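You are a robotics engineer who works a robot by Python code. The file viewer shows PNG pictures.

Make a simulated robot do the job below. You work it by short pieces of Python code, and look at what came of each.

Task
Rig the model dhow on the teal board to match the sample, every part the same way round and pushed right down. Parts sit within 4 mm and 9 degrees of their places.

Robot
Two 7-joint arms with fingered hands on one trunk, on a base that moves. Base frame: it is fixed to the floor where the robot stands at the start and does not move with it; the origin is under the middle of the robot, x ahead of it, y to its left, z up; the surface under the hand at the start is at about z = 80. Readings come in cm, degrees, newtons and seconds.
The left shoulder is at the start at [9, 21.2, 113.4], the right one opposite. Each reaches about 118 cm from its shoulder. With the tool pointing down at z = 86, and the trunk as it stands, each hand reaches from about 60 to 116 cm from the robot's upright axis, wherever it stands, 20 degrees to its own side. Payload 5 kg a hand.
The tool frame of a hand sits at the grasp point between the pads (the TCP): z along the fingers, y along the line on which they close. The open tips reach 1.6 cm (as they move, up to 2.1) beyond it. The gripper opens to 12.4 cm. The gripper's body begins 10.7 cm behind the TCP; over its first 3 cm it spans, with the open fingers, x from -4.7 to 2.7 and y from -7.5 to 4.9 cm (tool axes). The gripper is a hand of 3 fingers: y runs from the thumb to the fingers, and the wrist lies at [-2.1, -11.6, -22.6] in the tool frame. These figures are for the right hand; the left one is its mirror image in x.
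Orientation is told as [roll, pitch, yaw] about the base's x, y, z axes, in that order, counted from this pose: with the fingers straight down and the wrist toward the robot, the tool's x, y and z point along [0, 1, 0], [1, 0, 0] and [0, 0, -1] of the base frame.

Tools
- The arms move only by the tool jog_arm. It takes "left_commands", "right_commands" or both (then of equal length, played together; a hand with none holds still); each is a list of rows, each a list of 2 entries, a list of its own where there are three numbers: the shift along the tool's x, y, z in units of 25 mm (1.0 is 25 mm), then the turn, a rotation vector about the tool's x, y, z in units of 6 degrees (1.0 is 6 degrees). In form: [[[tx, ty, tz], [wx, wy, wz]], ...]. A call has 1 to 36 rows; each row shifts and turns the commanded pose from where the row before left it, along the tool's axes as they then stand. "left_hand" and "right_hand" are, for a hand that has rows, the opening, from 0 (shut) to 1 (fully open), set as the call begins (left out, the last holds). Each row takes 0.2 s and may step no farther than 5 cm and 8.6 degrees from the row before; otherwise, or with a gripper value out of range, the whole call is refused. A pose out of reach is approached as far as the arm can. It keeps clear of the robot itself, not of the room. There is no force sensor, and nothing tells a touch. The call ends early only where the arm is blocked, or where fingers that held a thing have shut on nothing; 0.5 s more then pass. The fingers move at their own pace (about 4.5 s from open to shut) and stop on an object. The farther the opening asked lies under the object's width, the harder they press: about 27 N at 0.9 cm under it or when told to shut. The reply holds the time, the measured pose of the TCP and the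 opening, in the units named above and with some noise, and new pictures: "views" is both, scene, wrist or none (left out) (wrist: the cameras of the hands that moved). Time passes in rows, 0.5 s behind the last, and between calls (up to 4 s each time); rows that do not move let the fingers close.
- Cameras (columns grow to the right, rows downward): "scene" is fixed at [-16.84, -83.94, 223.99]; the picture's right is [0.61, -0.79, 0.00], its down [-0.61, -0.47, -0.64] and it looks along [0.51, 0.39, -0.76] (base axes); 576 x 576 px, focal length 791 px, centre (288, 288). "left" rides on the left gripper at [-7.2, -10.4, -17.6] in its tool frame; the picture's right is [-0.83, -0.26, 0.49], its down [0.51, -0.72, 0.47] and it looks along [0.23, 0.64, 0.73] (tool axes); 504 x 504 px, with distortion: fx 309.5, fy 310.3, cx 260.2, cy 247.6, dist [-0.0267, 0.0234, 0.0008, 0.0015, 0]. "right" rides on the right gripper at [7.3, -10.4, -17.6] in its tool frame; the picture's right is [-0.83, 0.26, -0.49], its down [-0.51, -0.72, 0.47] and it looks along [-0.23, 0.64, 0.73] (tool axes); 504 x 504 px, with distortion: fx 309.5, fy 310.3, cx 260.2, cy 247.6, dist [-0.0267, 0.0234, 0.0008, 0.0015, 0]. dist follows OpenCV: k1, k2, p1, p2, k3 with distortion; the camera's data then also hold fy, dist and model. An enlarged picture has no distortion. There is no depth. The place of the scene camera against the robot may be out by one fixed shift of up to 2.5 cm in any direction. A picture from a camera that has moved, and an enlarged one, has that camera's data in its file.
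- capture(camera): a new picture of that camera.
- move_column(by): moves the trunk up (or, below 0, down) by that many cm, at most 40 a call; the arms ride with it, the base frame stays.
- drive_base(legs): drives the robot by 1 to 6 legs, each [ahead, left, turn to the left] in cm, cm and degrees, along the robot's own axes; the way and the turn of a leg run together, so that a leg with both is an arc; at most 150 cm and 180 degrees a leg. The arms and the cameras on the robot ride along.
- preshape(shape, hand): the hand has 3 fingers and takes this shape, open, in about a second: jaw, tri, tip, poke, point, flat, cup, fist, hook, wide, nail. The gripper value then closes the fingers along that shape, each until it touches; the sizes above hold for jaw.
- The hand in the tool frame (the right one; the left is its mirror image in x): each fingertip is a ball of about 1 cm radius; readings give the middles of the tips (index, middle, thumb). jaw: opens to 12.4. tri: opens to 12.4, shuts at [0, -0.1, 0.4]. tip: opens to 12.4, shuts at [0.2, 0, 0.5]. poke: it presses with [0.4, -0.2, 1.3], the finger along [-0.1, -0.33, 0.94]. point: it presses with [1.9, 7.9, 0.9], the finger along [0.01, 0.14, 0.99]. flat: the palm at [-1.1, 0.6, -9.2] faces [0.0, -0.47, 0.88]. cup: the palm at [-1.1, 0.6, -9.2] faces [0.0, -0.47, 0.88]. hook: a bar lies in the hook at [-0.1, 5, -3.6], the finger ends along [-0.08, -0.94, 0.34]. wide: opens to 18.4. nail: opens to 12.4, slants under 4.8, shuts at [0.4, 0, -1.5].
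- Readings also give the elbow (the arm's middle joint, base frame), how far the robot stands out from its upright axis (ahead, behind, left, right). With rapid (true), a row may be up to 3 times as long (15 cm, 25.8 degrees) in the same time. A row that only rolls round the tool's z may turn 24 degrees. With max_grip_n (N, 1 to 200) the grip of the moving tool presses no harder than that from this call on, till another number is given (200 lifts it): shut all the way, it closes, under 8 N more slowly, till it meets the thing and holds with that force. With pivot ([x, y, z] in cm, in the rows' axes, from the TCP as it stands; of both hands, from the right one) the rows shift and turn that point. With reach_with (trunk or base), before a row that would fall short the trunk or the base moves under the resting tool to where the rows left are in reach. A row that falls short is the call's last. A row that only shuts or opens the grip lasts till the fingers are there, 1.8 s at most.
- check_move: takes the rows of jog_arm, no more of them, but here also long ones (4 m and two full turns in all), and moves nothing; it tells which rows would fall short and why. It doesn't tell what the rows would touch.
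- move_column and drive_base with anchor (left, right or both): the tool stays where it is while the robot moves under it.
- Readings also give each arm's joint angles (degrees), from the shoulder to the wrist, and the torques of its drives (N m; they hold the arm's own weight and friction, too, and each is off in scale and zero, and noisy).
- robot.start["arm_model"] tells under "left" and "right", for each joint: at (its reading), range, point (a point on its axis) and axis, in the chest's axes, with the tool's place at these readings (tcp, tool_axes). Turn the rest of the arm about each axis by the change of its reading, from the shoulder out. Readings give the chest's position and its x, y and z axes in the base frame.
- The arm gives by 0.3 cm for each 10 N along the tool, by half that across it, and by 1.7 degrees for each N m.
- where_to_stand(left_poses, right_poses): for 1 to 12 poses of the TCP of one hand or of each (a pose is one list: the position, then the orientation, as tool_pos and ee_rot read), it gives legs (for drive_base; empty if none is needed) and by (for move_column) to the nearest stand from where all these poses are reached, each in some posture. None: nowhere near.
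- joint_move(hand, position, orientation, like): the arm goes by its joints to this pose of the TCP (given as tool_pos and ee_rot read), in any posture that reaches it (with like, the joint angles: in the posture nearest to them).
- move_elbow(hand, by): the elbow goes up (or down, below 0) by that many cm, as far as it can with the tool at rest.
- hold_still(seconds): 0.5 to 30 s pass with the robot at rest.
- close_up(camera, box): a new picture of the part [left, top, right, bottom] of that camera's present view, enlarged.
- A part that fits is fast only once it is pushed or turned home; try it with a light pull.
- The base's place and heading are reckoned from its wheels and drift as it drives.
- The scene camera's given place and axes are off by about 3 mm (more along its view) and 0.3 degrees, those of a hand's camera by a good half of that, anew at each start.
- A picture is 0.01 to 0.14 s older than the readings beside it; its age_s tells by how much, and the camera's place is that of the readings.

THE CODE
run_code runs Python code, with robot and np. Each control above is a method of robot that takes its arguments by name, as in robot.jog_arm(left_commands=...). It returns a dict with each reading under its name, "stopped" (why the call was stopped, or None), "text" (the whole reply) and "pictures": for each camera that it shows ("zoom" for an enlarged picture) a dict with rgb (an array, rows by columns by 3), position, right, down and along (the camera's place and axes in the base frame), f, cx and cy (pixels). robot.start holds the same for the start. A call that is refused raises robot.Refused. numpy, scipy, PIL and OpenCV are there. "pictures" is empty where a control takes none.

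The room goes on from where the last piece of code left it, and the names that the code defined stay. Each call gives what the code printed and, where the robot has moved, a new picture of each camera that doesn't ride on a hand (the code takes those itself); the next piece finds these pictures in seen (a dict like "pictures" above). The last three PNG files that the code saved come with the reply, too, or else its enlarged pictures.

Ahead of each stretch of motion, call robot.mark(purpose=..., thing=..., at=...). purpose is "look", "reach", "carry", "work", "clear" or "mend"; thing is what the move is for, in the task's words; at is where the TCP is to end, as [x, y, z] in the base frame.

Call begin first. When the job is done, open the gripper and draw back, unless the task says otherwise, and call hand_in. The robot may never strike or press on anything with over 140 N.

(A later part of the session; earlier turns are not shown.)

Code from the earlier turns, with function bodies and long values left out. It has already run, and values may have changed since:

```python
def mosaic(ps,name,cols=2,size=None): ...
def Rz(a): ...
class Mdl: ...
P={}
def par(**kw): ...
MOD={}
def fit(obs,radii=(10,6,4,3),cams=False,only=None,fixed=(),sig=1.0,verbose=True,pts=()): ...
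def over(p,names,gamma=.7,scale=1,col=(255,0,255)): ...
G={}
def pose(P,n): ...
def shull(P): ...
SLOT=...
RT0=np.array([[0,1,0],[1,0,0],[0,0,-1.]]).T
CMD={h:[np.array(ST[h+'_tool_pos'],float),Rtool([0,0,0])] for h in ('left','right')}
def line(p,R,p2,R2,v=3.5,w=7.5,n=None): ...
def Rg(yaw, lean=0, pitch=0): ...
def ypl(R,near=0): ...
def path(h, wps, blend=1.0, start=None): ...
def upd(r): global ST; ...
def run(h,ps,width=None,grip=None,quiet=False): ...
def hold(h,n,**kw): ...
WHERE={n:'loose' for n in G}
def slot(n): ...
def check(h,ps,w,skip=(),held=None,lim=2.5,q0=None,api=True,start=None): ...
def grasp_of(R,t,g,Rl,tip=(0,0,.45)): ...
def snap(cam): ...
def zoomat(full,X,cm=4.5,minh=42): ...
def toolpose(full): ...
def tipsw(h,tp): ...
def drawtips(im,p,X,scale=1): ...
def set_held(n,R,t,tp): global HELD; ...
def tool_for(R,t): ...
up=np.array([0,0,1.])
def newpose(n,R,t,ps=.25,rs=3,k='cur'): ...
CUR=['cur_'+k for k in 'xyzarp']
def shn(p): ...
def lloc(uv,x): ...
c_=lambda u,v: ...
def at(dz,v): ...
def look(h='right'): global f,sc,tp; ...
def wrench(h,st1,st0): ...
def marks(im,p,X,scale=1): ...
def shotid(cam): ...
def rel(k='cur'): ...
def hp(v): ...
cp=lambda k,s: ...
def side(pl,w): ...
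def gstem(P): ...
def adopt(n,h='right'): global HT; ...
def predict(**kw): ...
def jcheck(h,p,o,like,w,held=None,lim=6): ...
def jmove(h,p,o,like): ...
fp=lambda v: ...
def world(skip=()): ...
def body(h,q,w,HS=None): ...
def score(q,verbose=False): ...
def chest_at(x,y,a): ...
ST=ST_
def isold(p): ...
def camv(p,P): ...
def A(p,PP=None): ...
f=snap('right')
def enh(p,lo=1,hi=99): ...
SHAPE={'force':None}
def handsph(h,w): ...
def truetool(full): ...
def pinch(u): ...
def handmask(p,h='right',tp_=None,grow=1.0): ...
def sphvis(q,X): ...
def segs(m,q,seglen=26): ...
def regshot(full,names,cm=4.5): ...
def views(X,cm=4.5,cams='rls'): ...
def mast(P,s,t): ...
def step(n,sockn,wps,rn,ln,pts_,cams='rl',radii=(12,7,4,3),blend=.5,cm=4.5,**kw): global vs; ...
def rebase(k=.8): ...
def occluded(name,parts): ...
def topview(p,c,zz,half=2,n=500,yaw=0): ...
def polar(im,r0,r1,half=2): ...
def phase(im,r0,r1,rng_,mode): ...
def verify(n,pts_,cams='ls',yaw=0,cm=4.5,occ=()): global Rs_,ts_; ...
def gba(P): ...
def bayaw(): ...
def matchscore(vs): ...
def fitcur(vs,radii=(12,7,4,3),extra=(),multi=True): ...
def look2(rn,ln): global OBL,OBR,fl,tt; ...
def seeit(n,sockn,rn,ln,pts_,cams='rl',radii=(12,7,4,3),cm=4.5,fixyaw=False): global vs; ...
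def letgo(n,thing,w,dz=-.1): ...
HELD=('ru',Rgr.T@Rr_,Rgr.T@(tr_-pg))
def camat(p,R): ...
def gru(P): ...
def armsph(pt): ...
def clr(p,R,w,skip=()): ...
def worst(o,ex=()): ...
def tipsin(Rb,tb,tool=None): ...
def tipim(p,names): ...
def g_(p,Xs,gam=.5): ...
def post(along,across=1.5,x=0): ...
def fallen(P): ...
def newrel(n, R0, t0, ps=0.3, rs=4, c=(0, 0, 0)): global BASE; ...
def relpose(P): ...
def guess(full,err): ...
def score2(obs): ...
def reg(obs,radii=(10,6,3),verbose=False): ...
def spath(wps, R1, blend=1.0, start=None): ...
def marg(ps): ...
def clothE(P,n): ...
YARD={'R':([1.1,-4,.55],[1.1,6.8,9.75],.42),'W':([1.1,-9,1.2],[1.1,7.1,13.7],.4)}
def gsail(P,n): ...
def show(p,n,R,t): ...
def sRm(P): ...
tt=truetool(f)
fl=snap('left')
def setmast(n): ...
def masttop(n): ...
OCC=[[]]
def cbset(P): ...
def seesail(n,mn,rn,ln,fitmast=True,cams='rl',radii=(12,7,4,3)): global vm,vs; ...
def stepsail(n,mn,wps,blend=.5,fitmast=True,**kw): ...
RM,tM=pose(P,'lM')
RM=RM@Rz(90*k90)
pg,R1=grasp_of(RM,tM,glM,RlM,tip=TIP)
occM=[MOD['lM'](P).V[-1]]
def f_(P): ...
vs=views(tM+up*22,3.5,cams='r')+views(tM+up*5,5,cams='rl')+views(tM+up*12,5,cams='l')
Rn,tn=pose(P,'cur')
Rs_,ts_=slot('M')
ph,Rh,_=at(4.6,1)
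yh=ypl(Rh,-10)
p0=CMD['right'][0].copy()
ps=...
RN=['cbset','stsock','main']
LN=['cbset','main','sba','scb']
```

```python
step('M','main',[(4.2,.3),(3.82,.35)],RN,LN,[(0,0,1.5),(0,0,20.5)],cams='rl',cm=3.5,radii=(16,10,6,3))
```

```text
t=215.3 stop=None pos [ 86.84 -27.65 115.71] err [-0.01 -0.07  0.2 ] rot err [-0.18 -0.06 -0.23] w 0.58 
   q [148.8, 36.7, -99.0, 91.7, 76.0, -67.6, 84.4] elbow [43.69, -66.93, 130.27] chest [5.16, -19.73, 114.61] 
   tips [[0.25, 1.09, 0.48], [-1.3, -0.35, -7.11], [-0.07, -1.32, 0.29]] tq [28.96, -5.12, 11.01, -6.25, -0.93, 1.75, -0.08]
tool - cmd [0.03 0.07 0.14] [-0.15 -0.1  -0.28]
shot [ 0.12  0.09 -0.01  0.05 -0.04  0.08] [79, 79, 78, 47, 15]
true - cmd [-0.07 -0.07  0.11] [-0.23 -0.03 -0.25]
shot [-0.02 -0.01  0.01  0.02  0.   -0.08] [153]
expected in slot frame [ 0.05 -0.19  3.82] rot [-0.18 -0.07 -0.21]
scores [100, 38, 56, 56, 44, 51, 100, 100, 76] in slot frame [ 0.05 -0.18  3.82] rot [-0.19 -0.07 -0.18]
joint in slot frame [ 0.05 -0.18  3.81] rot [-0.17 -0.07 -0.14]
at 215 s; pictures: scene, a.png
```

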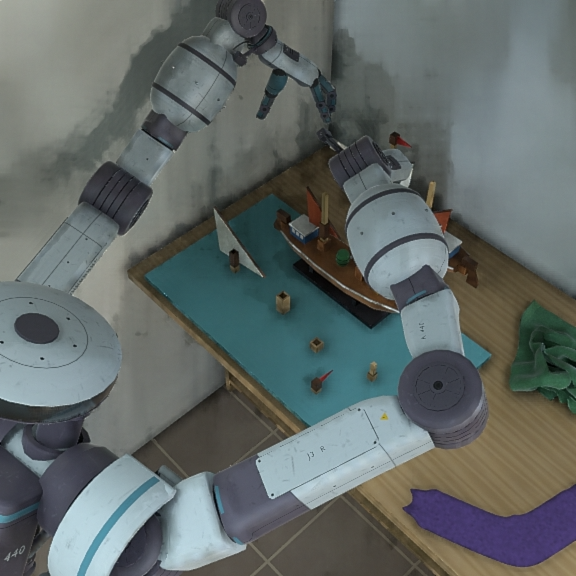

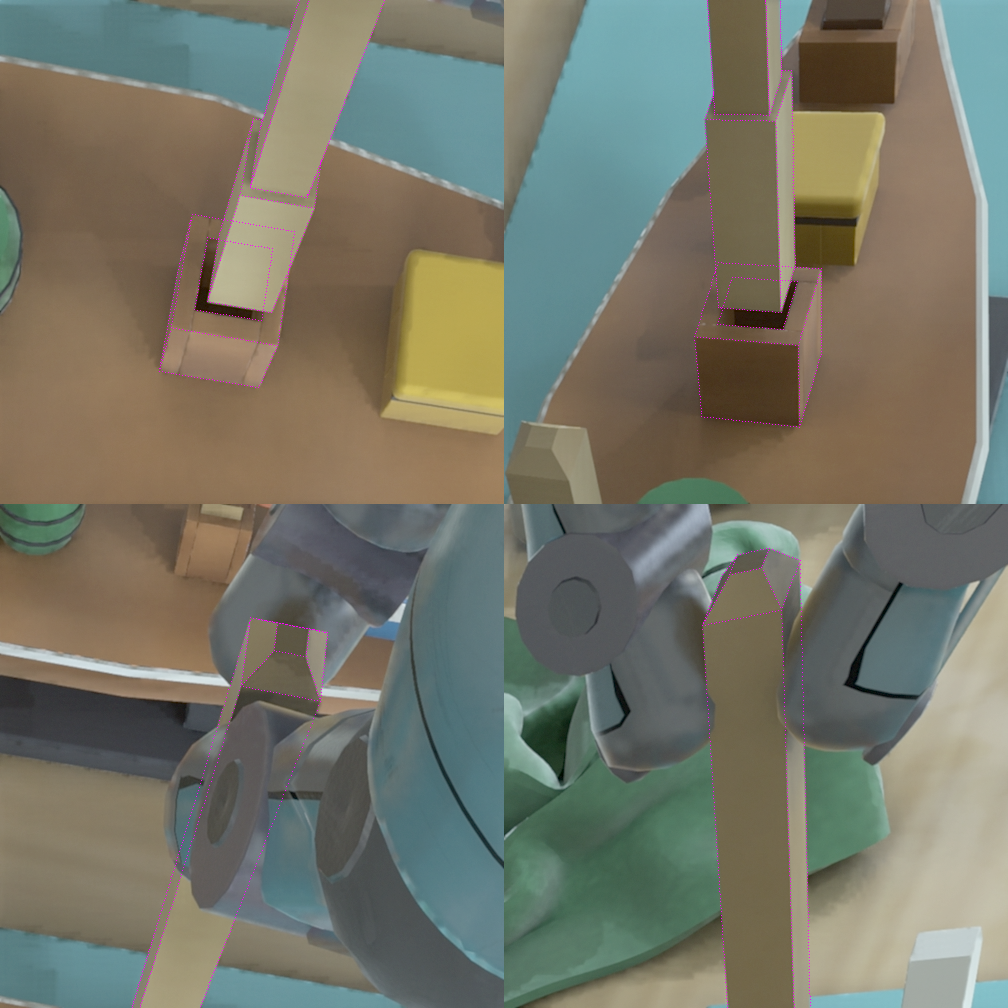

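```python
print(P['mc'],P['mch'])
R_,t_=pose(P,'cur');newpose('M',Rs_,t_+Rs_@np.array([0,.03,0]))
step('M','main',[(3.66,.2)],RN,LN,[(0,0,1.5),(0,0,20.5)],cams='rl',cm=3.5,radii=(16,10,6,3))
```

```text
0.15 0.16
t=216.0 stop=None pos [ 86.84 -27.32 115.56] err [0.01 0.1  0.2 ] rot err [-0.18 -0.06 -0.23] w 0.58 
   q [148.7, 36.5, -99.0, 91.8, 75.9, -67.6, 84.6] elbow [43.72, -66.62, 129.97] chest [5.16, -19.72, 114.61] 
   tips [[0.25, 1.09, 0.48], [-1.3, -0.35, -7.11], [-0.07, -1.32, 0.29]] tq [29.25, -5.19, 10.95, -6.0, -1.09, 1.69, -0.02]
tool - cmd [-0.13  0.12  0.12] [-0.12  0.02 -0.16]
shot [ 0.14 -0.05  0.05 -0.05 -0.14 -0.01] [56, 47, 33, 77, 40]
true - cmd [-0.05 -0.07  0.16] [-0.23 -0.04 -0.25]
shot [-0.02 -0.01  0.02  0.02 -0.01 -0.08] [151]
expected in slot frame [0.01 0.01 3.71] rot [-0.01 -0.   -0.01]
scores [95, 33, 49, 61, 43, 49, 95, 94, 72] in slot frame [0.01 0.04 3.7 ] rot [-0.02 -0.04 -0.31]
joint in slot frame [0.01 0.04 3.7 ] rot [ 0.   -0.03 -0.19]
at 216 s; pictures: scene, a.png
```

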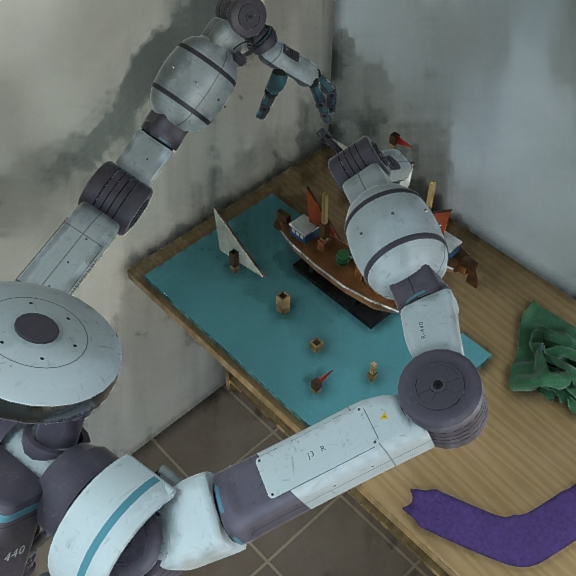

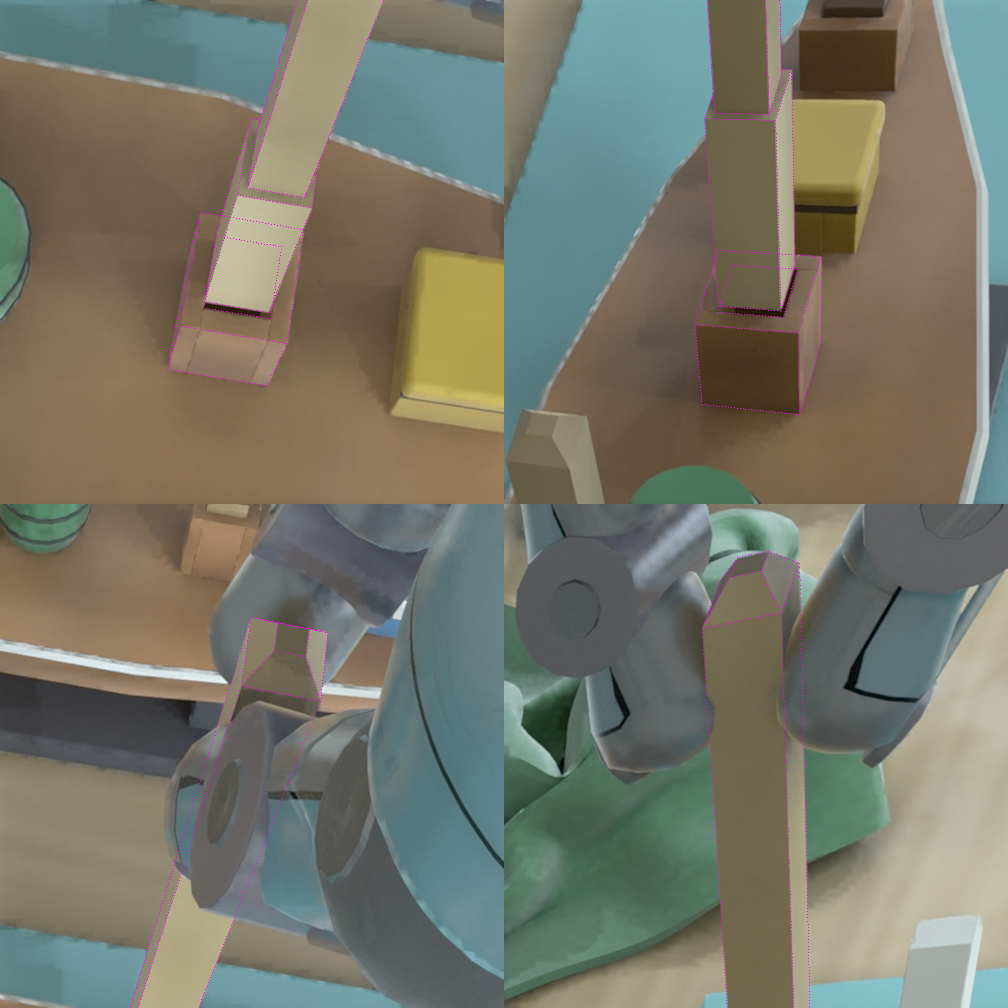

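```python
newpose('M',Rs_,pose(P,'cur')[1])
step('M','main',[(2.9,.3)],RN,LN,[(0,0,3),(0,0,20.5)],cams='rl',cm=4,radii=(16,10,6,3))
```

```text
t=217.3 stop=None pos [ 86.88 -27.36 114.63] err [0.07 0.1  0.07] rot err [-0.18 -0.06 -0.23] w 0.82 
   q [148.1, 36.7, -99.1, 92.3, 75.1, -67.3, 85.2] elbow [43.74, -66.67, 129.72] chest [5.15, -19.73, 114.62] 
   tips [[0.25, 1.09, 0.48], [-1.3, -0.35, -7.11], [0.16, -1.42, 0.24]] tq [28.63, -4.49, 11.11, -6.51, -0.98, 1.55, -0.15]
tool - cmd [-0.05  0.04  0.11] [-0.13  0.06 -0.19]
shot [ 0.04  0.03  0.07 -0.05 -0.08 -0.03] [81, 64, 49, 80, 81]
true - cmd [-0.01 -0.04  0.06] [-0.17 -0.   -0.25]
shot [-0.03 -0.01  0.02  0.02 -0.01 -0.07] [147]
expected in slot frame [0.01 0.05 2.81] rot [ 0.02  0.03 -0.01]
scores [93, 35, 60, 60, 40, 44, 93, 93, 70] in slot frame [0.02 0.02 2.87] rot [-0.2  -0.1  -1.89]
joint in slot frame [0.02 0.02 2.87] rot [-0.19 -0.09 -1.85]
at 217 s; pictures: scene, a.png
```

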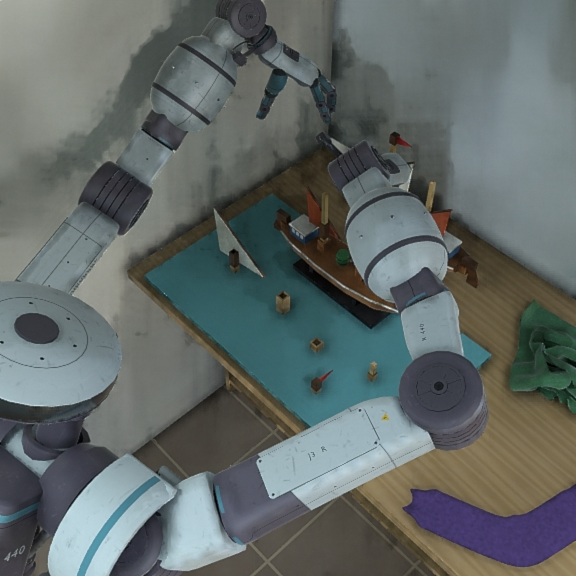

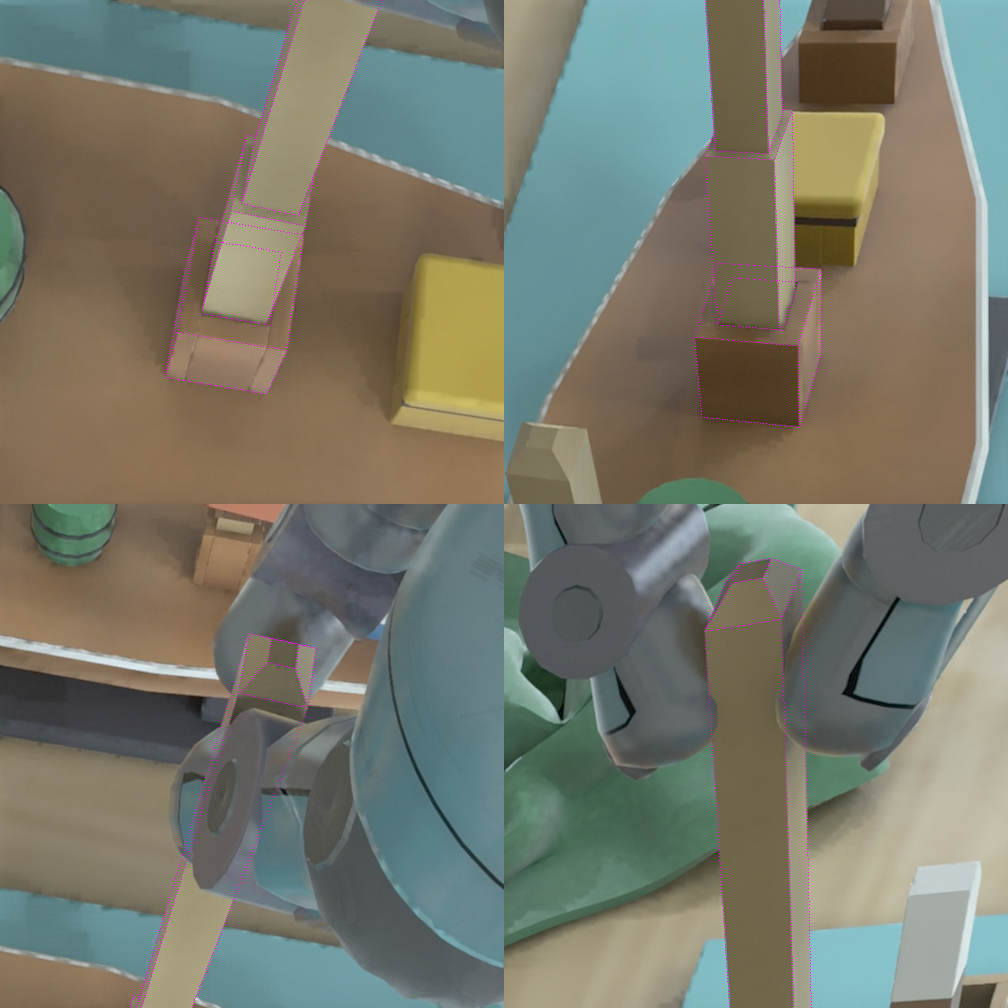

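```python
robot.mark(purpose='work',thing='tall mast',at=at(0,1)[0].tolist())
newpose('M',Rs_@Rz(-1),pose(P,'cur')[1]+Rs_@np.array([-.02,.03,0]));st0=dict(ST)
step('M','main',[(.35,.7),(-.35,.35)],RN,LN,[(0,0,5),(0,0,20.5)],cams='rl',cm=4,radii=(16,10,6,3));print(wrench('right',ST,st0))
```

```text
t=219.0 stop=None pos [ 86.79 -27.48 111.8 ] err [-0.02  0.03  0.47] rot err [-0.18 -0.06 -0.23] w 0.88 
   q [146.7, 37.6, -100.4, 93.8, 73.5, -65.0, 85.9] elbow [44.16, -67.2, 128.51] chest [5.11, -19.55, 114.48] 
   tips [[0.4, 1.15, 0.44], [-1.3, -0.35, -7.11], [0.16, -1.42, 0.24]] tq [25.97, -4.41, 9.47, -3.88, -0.83, 0.8, -0.13]
tool - cmd [-0.01  0.13  0.36] [-0.11 -0.13 -0.25]
shot [ 0.16  0.12 -0.01  0.   -0.07  0.06] [71, 71, 36, 41, 19]
true - cmd [-0.11 -0.06  0.33] [-0.2  -0.13 -0.26]
shot [-0.    0.01  0.05  0.03 -0.01 -0.05] [147]
expected in slot frame [-0.05 -0.05 -0.08] rot [-0.02 -0.14 -0.01]
scores [80, 31, 47, 54, 33, 38, 80, 80, 69] in slot frame [0.03 0.03 0.01] rot [ 0.04 -0.36 -1.45]
joint in slot frame [0.02 0.03 0.01] rot [ 0.06 -0.34 -1.34]
[2.09 0.62 3.03]
at 219 s; pictures: scene, a.png
```

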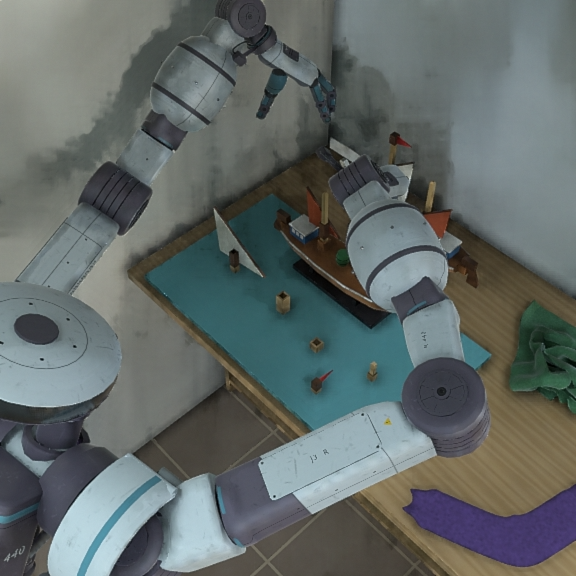

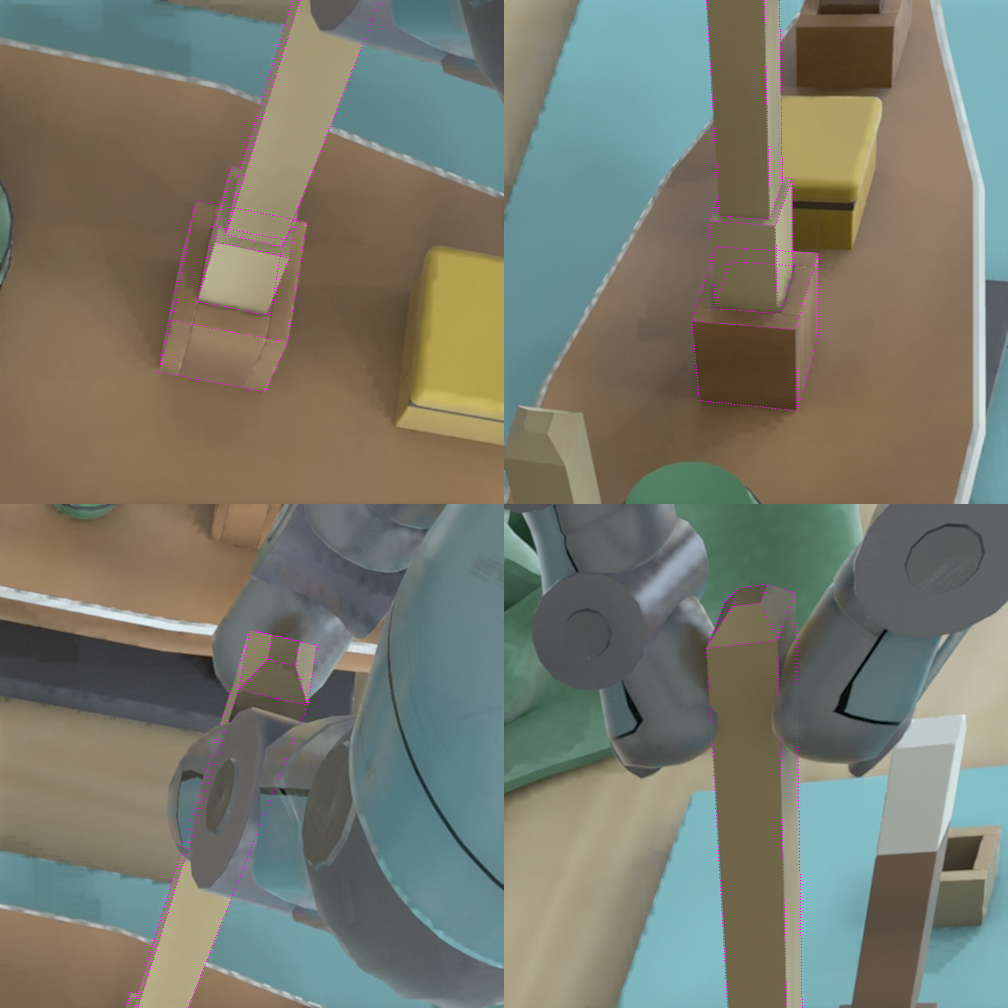

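```python
WHERE['M']='set';Rw,tw=pose(P,'lW');Rs2,ts2=slot('W');print(ypl(Rw@RT0,0),tw,ts2,P['W_h'])
SHAPE['force']='jaw'
for lean in (-26,-33):
    Rl=Rg(0,lean,0);gl=(.12,.15,3.0)
    pg,R1=grasp_of(Rw,tw,gl,Rl,tip=(0,-.1,.4));pp,Rp=grasp_of(Rs2,ts2,gl,Rl,tip=(0,-.1,.4));a=clr(pg,R1,2)
    print(lean,worst(a,('W',)),{k:round(float(v),1) for k,v in a.items() if k[1]=='W'},worst(clr(pp,Rp,4,),('W','M')),{k:round(float(v),1) for k,v in clr(pp,Rp,2).items() if k[1]=='M'})
RlW=Rg(0,-30,0);pg,R1=grasp_of(Rw,tw,gl,RlW,tip=(0,-.1,.4));o=ypl(R1,0);bk1=-R1[:,2];print(pg,o)
p0,R0=CMD['right'];p0=p0+up*.3
SHAPE['force']=None
psa=path('right',[(p0+up*3.8,None,1.6),([82.5,-25.5,117],None,2.5)],start=(p0,R0));check('right',psa,3.5,lim=3)
SHAPE['force']='jaw'
psb=path('right',[([76,-17,112],o,2.6),(pg+bk1*14,o,2.6),(pg+bk1*7.5,o,1.8)],start=psa[-1])
ps2=psb+line(*psb[-1],pg,R1,v=1.2);ws=np.maximum(4,12.4-.5*np.arange(len(ps2)))
check('right',[psa[-1]]+ps2,np.r_[12.4,ws],lim=5,api=False);SHAPE['force']=None;print(len(psb))
par(W0y=(-8.3,.5),W0z=(1.2,.5),W1y=(6,.5),W1z=(.25,.5),W2y=(6.9,.5),W2z=(13.4,.5))
sc=snap('scene');Rh_,th_=shull(P);ts3=Rh_@np.array(SLOT['W'](P),float)+th_
pW1=zoomat(sc,Rw@np.array([1,0,5])+tw,10);pW2=zoomat(fl,Rh_@np.array([1,0,5])+ts3,10)
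mosaic([show(pW1,'W',Rw,tw),show(pW2,'W',Rh_,ts3)],'b.png',cols=2,size=756)
```

```text
[-6.1   0.25 -0.19] [76.41  1.88 83.58] [ 86.8  -27.22  96.8 ] 4.491712794747794
-26 (('middle', 'holders'), 1.69) {('index', 'W'): 0.1, ('middle', 'W'): 0.1, ('thumb', 'W'): -0.0, ('palm', 'W'): 4.7, ('wrist', 'W'): inf, ('cam', 'W'): inf} (('middle', 'main'), 5.03) {('index', 'M'): 0.8, ('middle', 'M'): 0.9, ('thumb', 'M'): 0.3, ('palm', 'M'): 1.9, ('wrist', 'M'): inf, ('cam', 'M'): 8.9}
-33 (('middle', 'holders'), 1.54) {('index', 'W'): 0.1, ('middle', 'W'): 0.1, ('thumb', 'W'): -0.0, ('palm', 'W'): 4.9, ('wrist', 'W'): inf, ('cam', 'W'): inf} (('middle', 'main'), 4.88) {('index', 'M'): 0.8, ('middle', 'M'): 0.9, ('thumb', 'M'): 0.3, ('palm', 'M'): 3.3, ('wrist', 'M'): inf, ('cam', 'M'): 9.1}
[76.61  1.82 86.93] [ -6.1  -29.75  -0.19]
6 rows; q end [151.  38. -98.  97.  77. -70.  88.] margin 19 elbow [ 42.49 -67.25 131.23] 
 near: {('index', 'M'): (1.35, 0), ('middle', 'M'): (1.96, 0), ('thumb', 'M'): (1.14, 0)}
  every row is in reach
24 rows; q end [ 127.   17. -104.   99.   46.  -55.  117.] margin 19 elbow [ 53.35 -51.85 115.37] 
 near: {('index', 'M'): (3.06, 1), ('middle', 'M'): (0.84, 2), ('index', 'W'): (0.75, 19), ('middle', 'W'): (0.78, 19), ('thumb', 'W'): (0.96, 22), ('middle', 'holders'): (2.27, 23), ('index', 'holders'): (3.15, 23), ('middle', 'board'): (3.13, 23), ('thumb', 'holders'): (2.6, 23), ('thumb', 'board'): (3.99, 23), ('index', 'board'): (4.34, 23), ('palm', 'W'): (4.79, 23)}
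16
at 219 s; pictures: scene, b.png
```

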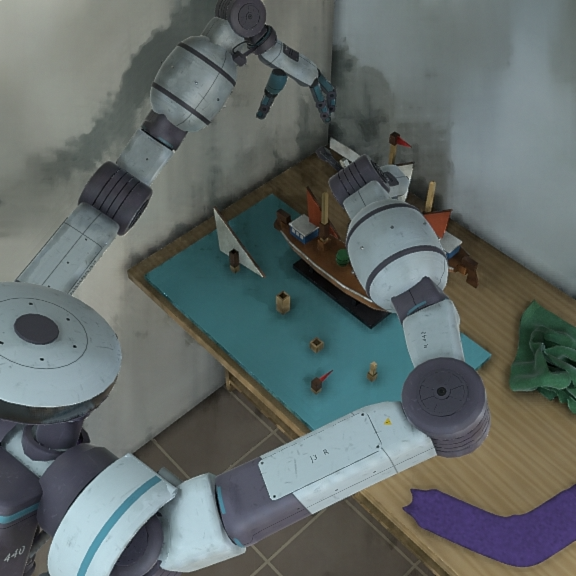

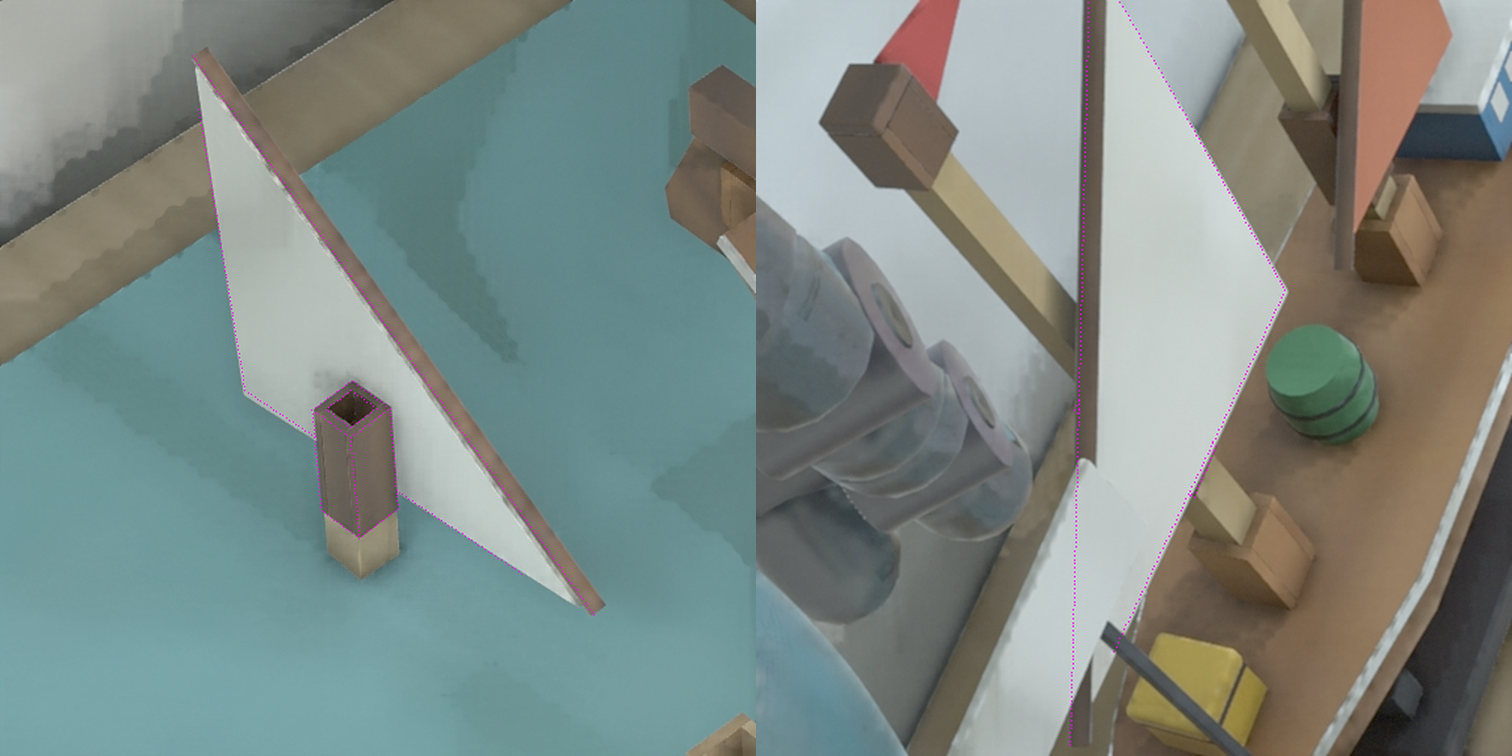

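```python
YARD['W']=([1.1,-9,1.35],[1.1,7.1,13.95],.36);G['W']=lambda P:gsail(P,'W')
MOD['sW']=lambda P:G['W'](P).tf(shull(P)[0],shull(P)[0]@np.array(SLOT['W'](P),float)+shull(P)[1])
keep=Rs_,ts_;newpose('W',Rw,tw,ps=.04,rs=.4)
fit([('cur',pW1),('sW',pW2)],radii=(8,5,3),only=CUR+['W0z','W1y','W1z','W2y']);Rw,tw=pose(P,'cur')
pg,R1=grasp_of(Rw,tw,gl,RlW,tip=(0,-.1,.4));o=ypl(R1,0);bk1=-R1[:,2]
letgo('M','tall mast',3.5)
p0=CMD['right'][0]
run('right',path('right',[(p0+up*3.8,None,1.6),([81,-25,117.5],None,2.5)]),quiet=True)
robot.mark(purpose='reach',thing='white sail',at=pg.tolist())
upd(robot.preshape(shape='jaw',hand='right'));print(ST['right_shape'],ST['right_width'])
psb=path('right',[([76,-18,114],o,2.5),(pg+bk1*14,o,2.5),(pg+bk1*7.2,o,1.7)])
ps2=psb+line(*psb[-1],pg,R1,v=1.2);ws=np.maximum(4,12.4-.5*np.arange(len(ps2)))
check('right',ps2,ws,lim=4,api=False)
run('right',psb,width=4.0)
look2(['lW','cbset','mizo'],['cbset','main','sba','scb'])
Rs_,ts_=Rw,tw;newpose('W',Rw,tw,ps=.1,rs=1)
vs=views(Rw@np.array([1,2,5])+tw,8,cams='r')+views(tw+up*2.5,3.5,cams='r');fitcur(vs,multi=False)
print(tipsin(*pose(P,'cur'),tool=(tt[0]-bk1*7.2,tt[1])));ims=[over(p,['cur'],gamma=.6) for p in vs]
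OCC[0]=[];setmast('M');Rm,tm=slot('M');vm=views(tm+up*21,4,cams='ls')+views(tm+up*7,5,cams='ls');fit([('inM',p) for p in vm],radii=(12,7,4,3),only=['M_tr','M_tp','M_ta']);print(masttop('M'))
mosaic([f]+ims+[over(p,['inM'],gamma=.6) for p in vm[:3]],'b.png',cols=3,size=560)
```

```text
n 41 med 0.17 W0z=1.14(0.07) W1y=6.09(0.04) W1z=0.03(0.06) W2y=6.86(0.05) cur_a=-5.89(0.23) cur_p=0.16(0.27) cur_r=-0.34(0.28) cur_x=76.43(0.02) cur_y=1.87(0.02) cur_z=2.01(0.03)
width 3.42 221.6
jaw 11.68
23 rows; q end [ 127.   17. -104.   99.   47.  -55.  117.] margin 19 elbow [ 53.58 -51.89 115.44] 
 near: {('index', 'M'): (3.34, 0), ('middle', 'M'): (1.93, 1), ('index', 'W'): (0.84, 18), ('middle', 'W'): (0.89, 19), ('thumb', 'W'): (0.91, 21), ('middle', 'holders'): (2.29, 22), ('thumb', 'holders'): (2.6, 22), ('index', 'holders'): (3.17, 22), ('middle', 'board'): (3.12, 22)}
t=228.3 stop=None pos [76.46 -1.52 93.43] err [0.16 0.2  0.24] rot err [ 0.16 -0.04 -0.11] w 3.98 
   q [131.5, 21.7, -101.9, 102.6, 52.2, -56.1, 113.0] elbow [51.92, -55.19, 119.36] chest [5.0, -19.67, 114.91] 
   tips [[0.78, 3.03, 0.5], [-1.58, 3.02, 0.56], [0.0, -3.13, 0.42]] tq [29.61, -0.49, 11.5, -1.45, -1.21, 0.97, -0.1]
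tool - cmd [0.13 0.17 0.08] [ 0.05  0.   -0.13]
shot [ 0.03  0.05  0.01 -0.05 -0.04  0.02] [29, 20, 29, 16, 29]
true - cmd [0.12 0.13 0.05] [ 0.02 -0.06 -0.15]
shot [ 0.01  0.03  0.07  0.02 -0.02 -0.04] [143]
scores [56] in slot frame [-0.07 -0.04 -0.03] rot [-0.59  0.43  0.03]
[[ 3.4   1.02  3.43]
 [ 3.4  -0.99  2.17]
 [-2.76  0.32  3.05]]
n 97 med 0.36 M_ta=-1.36(0.38) M_tp=0.03(0.01) M_tr=-0.06(0.02)
[ 0.01  0.02 23.51]
at 228 s; pictures: scene, b.png
```

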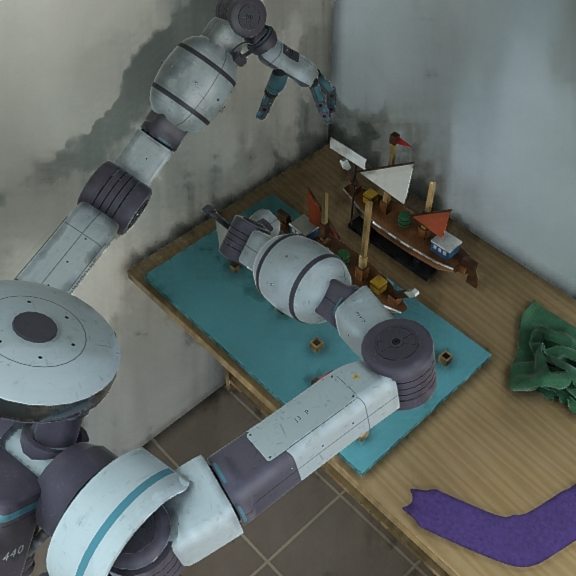

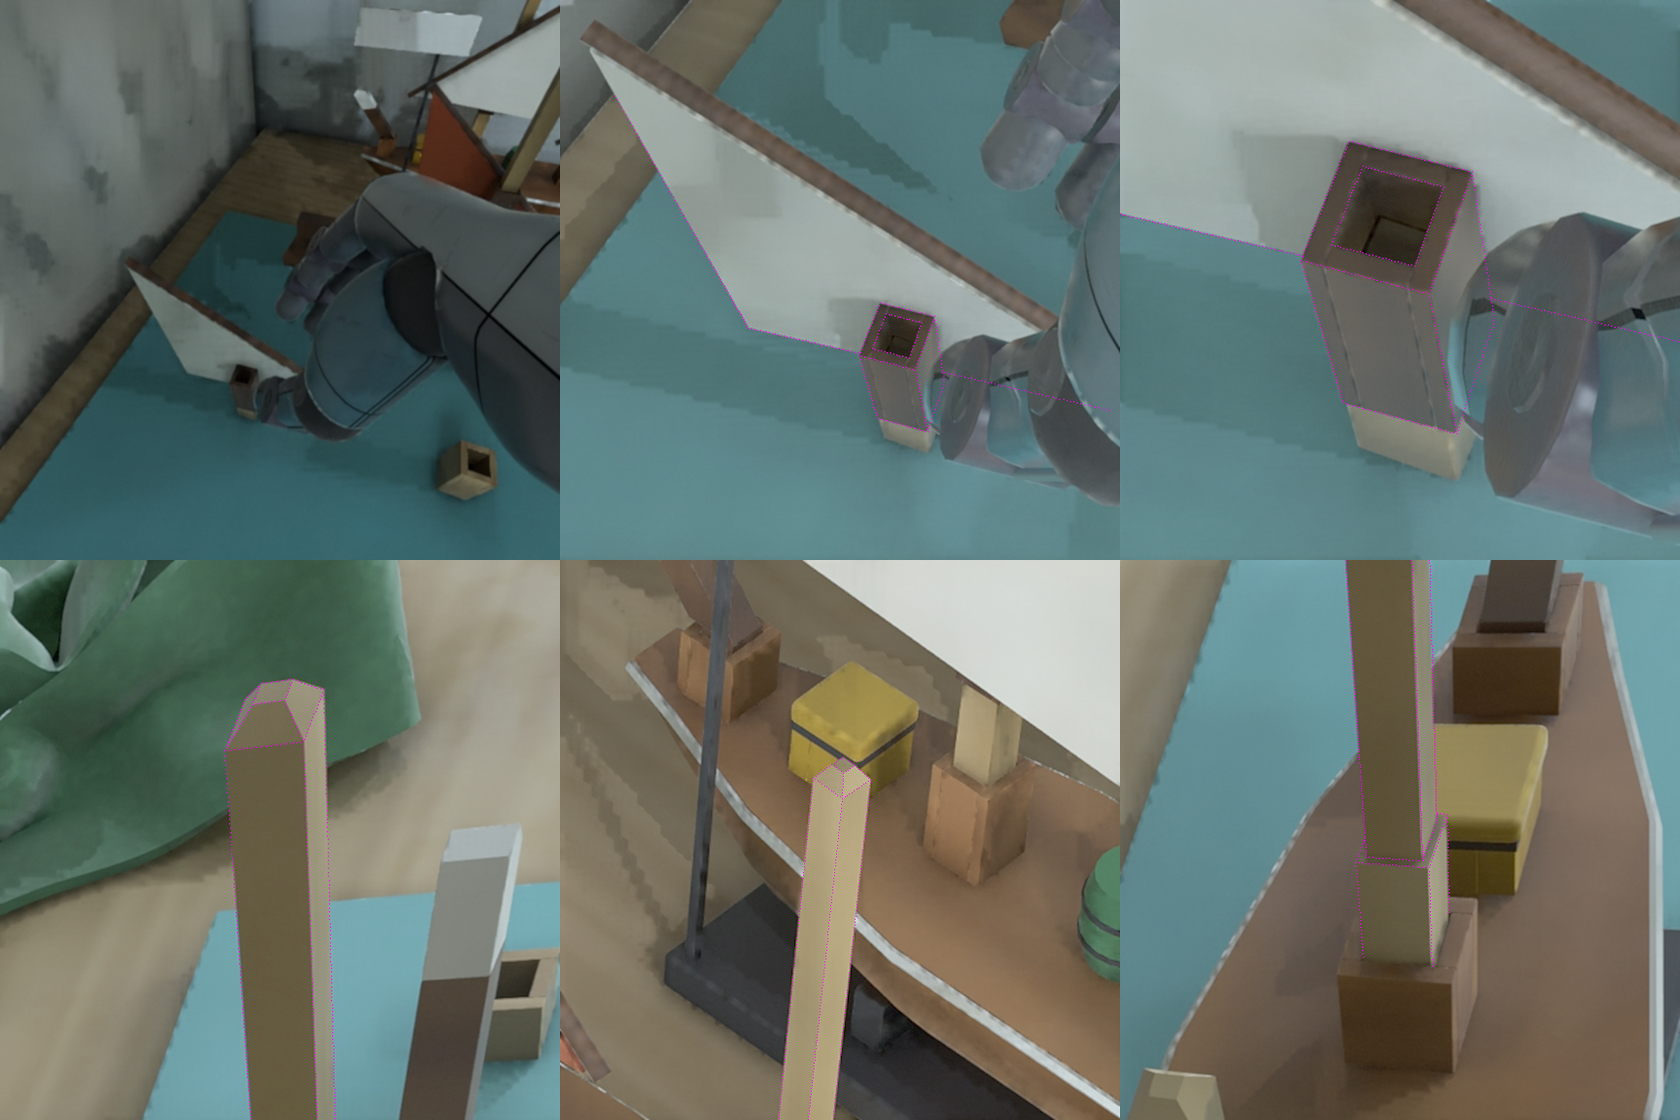

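```python
Rn,tn=pose(P,'cur');pq=pg+Rw@np.array([-.1,-.15,0])
run('right',path('right',[(pq+bk1*1.3,None,1.7),(pq,None,.8)],blend=.6),quiet=True)
hold('right',1,width=0,grip=10)
look();tt=truetool(f)
newpose('W',Rn,tn,ps=.2,rs=3)
vs=views(Rw@np.array([1,2,5])+tw,8,cams='r')+views(tw+up*2.5,3.5,cams='r');fitcur(vs,radii=(16,10,6,3))
print(tipsin(*pose(P,'cur')))
mosaic([tipim(p,['cur']) for p in vs],'a.png',cols=2,size=756)
adopt('W');Rs_,ts_=slot('W');ph,Rh,_=at(17.8,1);yh=ypl(Rh,-10);print(ph,yh)
p0=CMD['right'][0].copy()
ps=path('right',[(p0+up*3.4,None,.9),(p0+[0,-3,8],None,2.5),([77,-16,107],Rh,3.3),([80.5,-25,117.5],Rh,3),(ph+[-2.5,.4,1],Rh,2),(ph,Rh,1.2)],blend=1.3)
q=check('right',ps,1.8,skip=('W',),held=HELD,lim=6)
for dz in (10,0,-.5):
    p_,R_,_=at(dz,1);q=check('right',[(p_,R_)],2,skip=('W',),q0=q,api=False,lim=3,held=HELD)
```

```text
t=231.6 stop=None pos [76.61  1.88 86.93] err [ 0.07  0.2  -0.01] rot err [ 0.16 -0.04 -0.11] w 1.44 
   q [126.7, 17.3, -103.6, 98.8, 46.2, -55.1, 116.5] elbow [53.28, -51.98, 115.61] chest [5.15, -19.64, 114.75] 
   tips [[0.78, 1.56, 0.46], [-1.57, 1.71, 0.46], [0.03, -2.03, 0.41]] tq [29.07, -2.43, 11.08, -0.01, -0.9, 1.22, -0.11]
tool - cmd [0.17 0.31 0.2 ] [ 0.08 -0.13 -0.16]
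true - cmd [0.17 0.31 0.2 ] [ 0.08 -0.13 -0.16]
scores [28, 28, 28, 28, 28, 28, 28, 28, 28] in slot frame [0.16 0.04 0.  ] rot [ 1.32 -1.87  4.96]
[[ 1.86  0.91  3.46]
 [ 1.79 -1.15  2.33]
 [-1.78  0.56  3.25]]
[ 86.82 -27.39 117.95] [-14.36 -28.6    1.81]
23 rows; q end [146.  39. -94.  90.  83. -63.  79.] margin 22 elbow [ 43.1  -68.45 128.41] 
 near: {('index', 'holders'): (2.89, 0), ('index', 'board'): (4.67, 0), ('middle', 'holders'): (1.82, 0), ('middle', 'board'): (3.46, 0), ('thumb', 'holders'): (2.48, 0), ('thumb', 'board'): (4.34, 0), ('held', 'holders'): (0.31, 0), ('held', 'board'): (2.31, 0), ('middle', 'M'): (2.96, 21), ('index', 'M'): (3.93, 22), ('held', 'M'): (1.31, 22), ('thumb', 'M'): (3.66, 22)}
  every row is in reach
1 rows; q end [142.  41. -97.  94.  77. -58.  84.] margin 28 elbow [ 43.35 -69.6  125.28] 
 near: {('index', 'M'): (0.65, 0), ('middle', 'M'): (0.79, 0), ('thumb', 'M'): (0.43, 0), ('held', 'M'): (0.08, 0)}
1 rows; q end [ 136.   42. -101.   97.   69.  -52.   89.] margin 34 elbow [ 43.88 -70.27 121.17] 
 near: {('index', 'M'): (0.65, 0), ('middle', 'M'): (0.8, 0), ('thumb', 'M'): (0.44, 0), ('palm', 'M'): (2.59, 0), ('held', 'M'): (0.01, 0), ('held', 'R'): (2.66, 0)}
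1 rows; q end [ 136.   42. -101.   97.   69.  -52.   89.] margin 34 elbow [ 43.92 -70.28 120.96] 
 near: {('index', 'M'): (0.65, 0), ('middle', 'M'): (0.78, 0), ('thumb', 'M'): (0.44, 0), ('palm', 'M'): (2.59, 0), ('held', 'M'): (0.11, 0), ('held', 'R'): (2.34, 0), ('held', 'main'): (2.93, 0)}
at 232 s; pictures: scene, a.png
```

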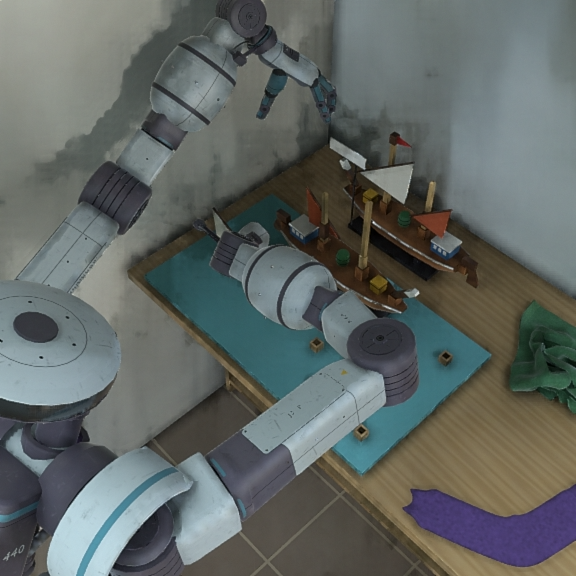

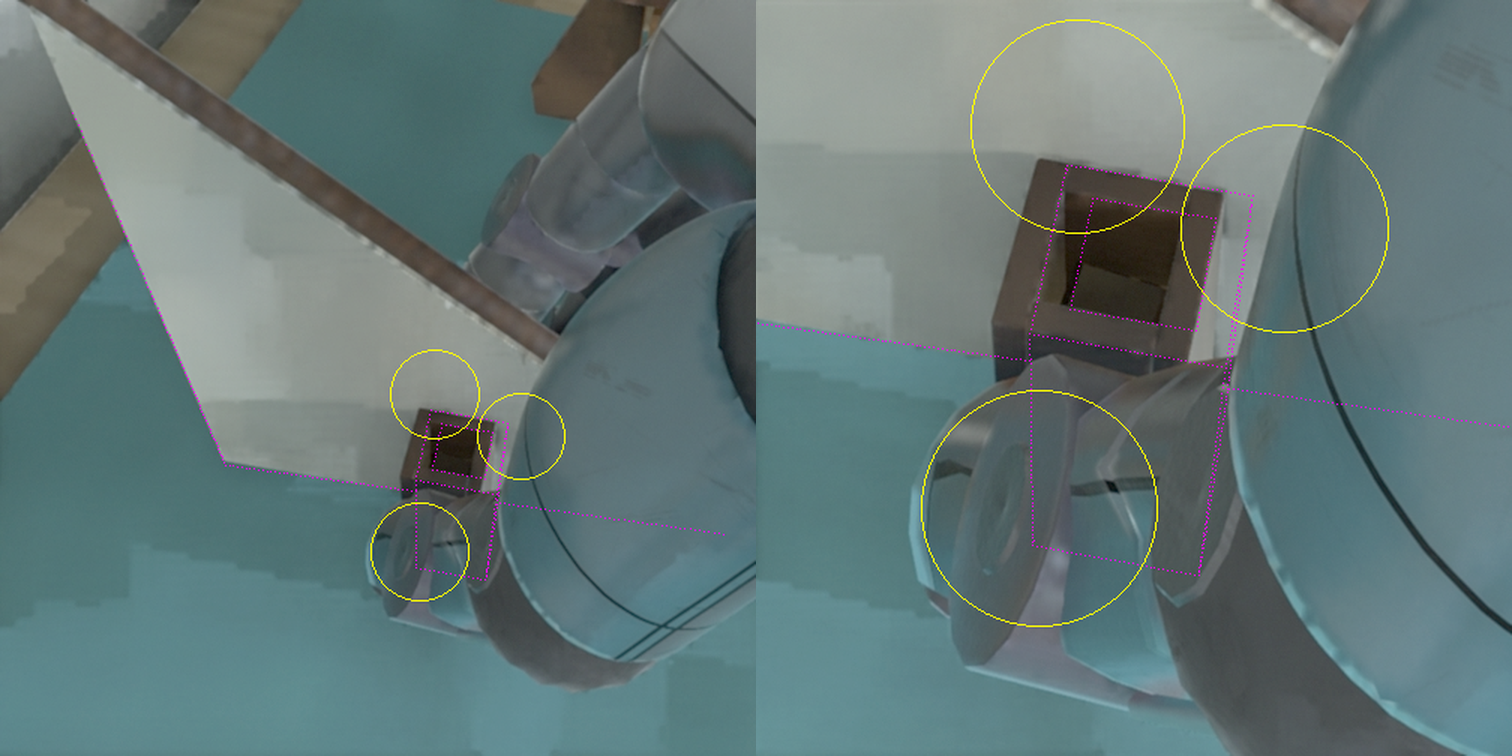

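```python
Rs_,ts_=Rw,tw;guess(f,[.1,.15,.05]);tt=truetool(f)
best=[]
for dy in (-.1,0,.1,.2):
    newpose('W',Rw@Rz(3.5),tw+[0,dy,0],ps=.15,rs=2);fitcur(vs,radii=(14,8,5,3),multi=False);best.append((matchscore(vs),{k:P[k] for k in CUR}))
P.update(max(best,key=lambda a:a[0])[1]);rel();print(tipsin(*pose(P,'cur')))
mosaic([tipim(p,['cur']) for p in vs],'a.png',cols=2,size=756)
adopt('W');Rs_,ts_=slot('W');ph,Rh,_=at(17.8,1);yh=ypl(Rh,-10);print(ph,yh)
o=ypl(CMD['right'][1],0)
ps=path('right',[(p0+up*3.4,(o[0]-1.5,o[1],o[2]),.9),(p0+[0,-3,8],None,2.5),([77,-16,107],Rh,3.3),([80.5,-25,117.5],Rh,3),(ph+[-2.5,.4,1],Rh,2),(ph,Rh,1.2)],blend=1.3)
q=check('right',ps,1.8,skip=('W',),held=HELD,lim=4,api=False)
```

```text
true - cmd [0.1  0.15 0.05] [ 0.08 -0.13 -0.16]
scores [39] in slot frame [-0.09  0.04 -0.02] rot [-0.06 -0.5   1.84]
scores [39] in slot frame [-0.09  0.04 -0.02] rot [-0.03 -0.5   1.85]
scores [39] in slot frame [-0.09  0.05 -0.02] rot [-0.   -0.5   1.86]
scores [39] in slot frame [-0.08  0.05 -0.03] rot [ 0.03 -0.51  1.87]
in slot frame [-0.09  0.05 -0.02] rot [-0.   -0.5   1.86]
[[ 1.91  0.75  3.4 ]
 [ 1.98 -1.28  2.22]
 [-1.71  0.21  3.09]]
[ 86.98 -27.51 117.97] [-11.24 -30.     0.5 ]
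23 rows; q end [145.  40. -94.  90.  84. -60.  76.] margin 23 elbow [ 42.8  -69.16 127.77] 
 near: {('index', 'holders'): (2.89, 0), ('middle', 'holders'): (1.83, 0), ('middle', 'board'): (3.46, 0), ('thumb', 'holders'): (2.48, 0), ('held', 'holders'): (0.32, 0), ('held', 'board'): (2.31, 0), ('middle', 'M'): (3.07, 21), ('held', 'M'): (1.31, 22), ('thumb', 'M'): (3.59, 22)}
at 232 s; pictures: a.png
```

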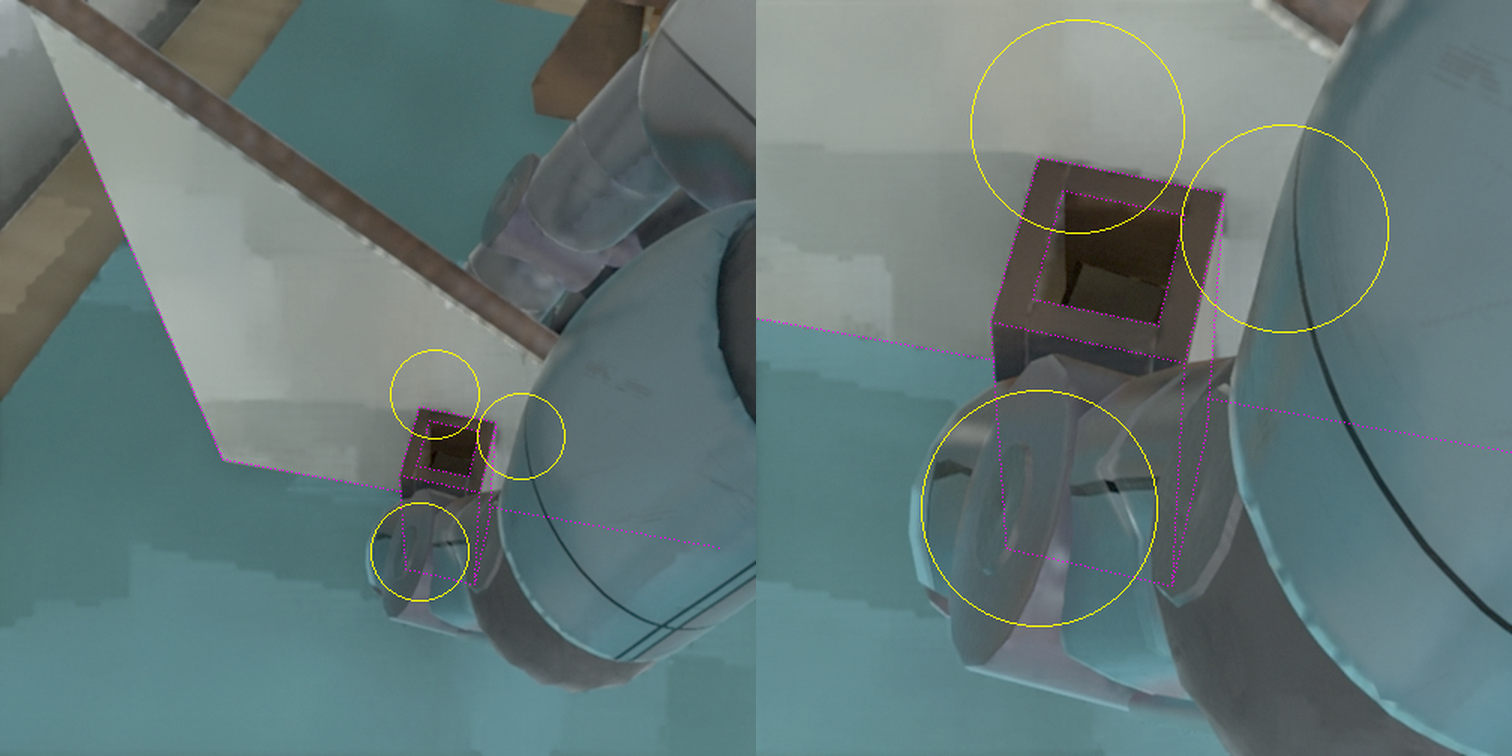

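```python
robot.mark(purpose='carry',thing='white sail',at=at(0,1)[0].tolist())
run('right',ps+[ps[-1]])
RN=['cbset','stsock','mizo'];LN=['cbset','sba','scb']
MOD['maino']=lambda P:Mdl().box(P['mo'] if 'mo' in P else 1.1,P['mo'] if 'mo' in P else 1.1,0,3.6).tf(*slot('M'))
seesail('W','M',RN,LN,radii=(16,10,6,3))
```

```text
t=236.7 stop=None pos [ 86.98 -27.39 118.18] err [-0.    0.12  0.21] rot err [ 0.08 -0.12 -0.06] w 1.34 
   q [144.7, 40.3, -93.3, 89.8, 83.3, -60.1, 76.2] elbow [43.03, -69.1, 127.71] chest [5.2, -19.71, 115.02] 
   tips [[0.89, 1.53, 0.51], [-1.51, 1.54, 0.51], [0.2, -1.99, 0.39]] tq [27.85, -4.56, 11.09, -4.7, -0.81, 2.33, -0.03]
tool - cmd [0.04 0.17 0.21] [-0.07 -0.11  0.  ]
shot [ 0.11  0.08  0.02 -0.01 -0.1   0.  ] [69, 69, 46, 69, 40]
true - cmd [0.   0.01 0.15] [-0.14 -0.12 -0.06]
shot [-0.09  0.05  0.03  0.05  0.03 -0.02] [126]
expected in slot frame [-0.09 -0.15 17.89] rot [-0.21 -0.02  0.1 ]
scores [83, 80, 69, 69, 56, 40, 65, 54, 46] in slot frame [-0.19 -0.01 17.88] rot [1.27 0.82 0.56]
n 128 med 0.27 M_ta=-1.23(0.31) M_tp=0.05(0.01) M_tr=-0.12(0.01)
joint in slot frame [-0.18 -0.02 17.88] rot [1.35 0.23 0.14]
mast top [ 0.02  0.04 23.51] [np.float64(-0.1), np.float64(0.04), np.float64(-1.32)]
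at 237 s; pictures: scene, a.png
```

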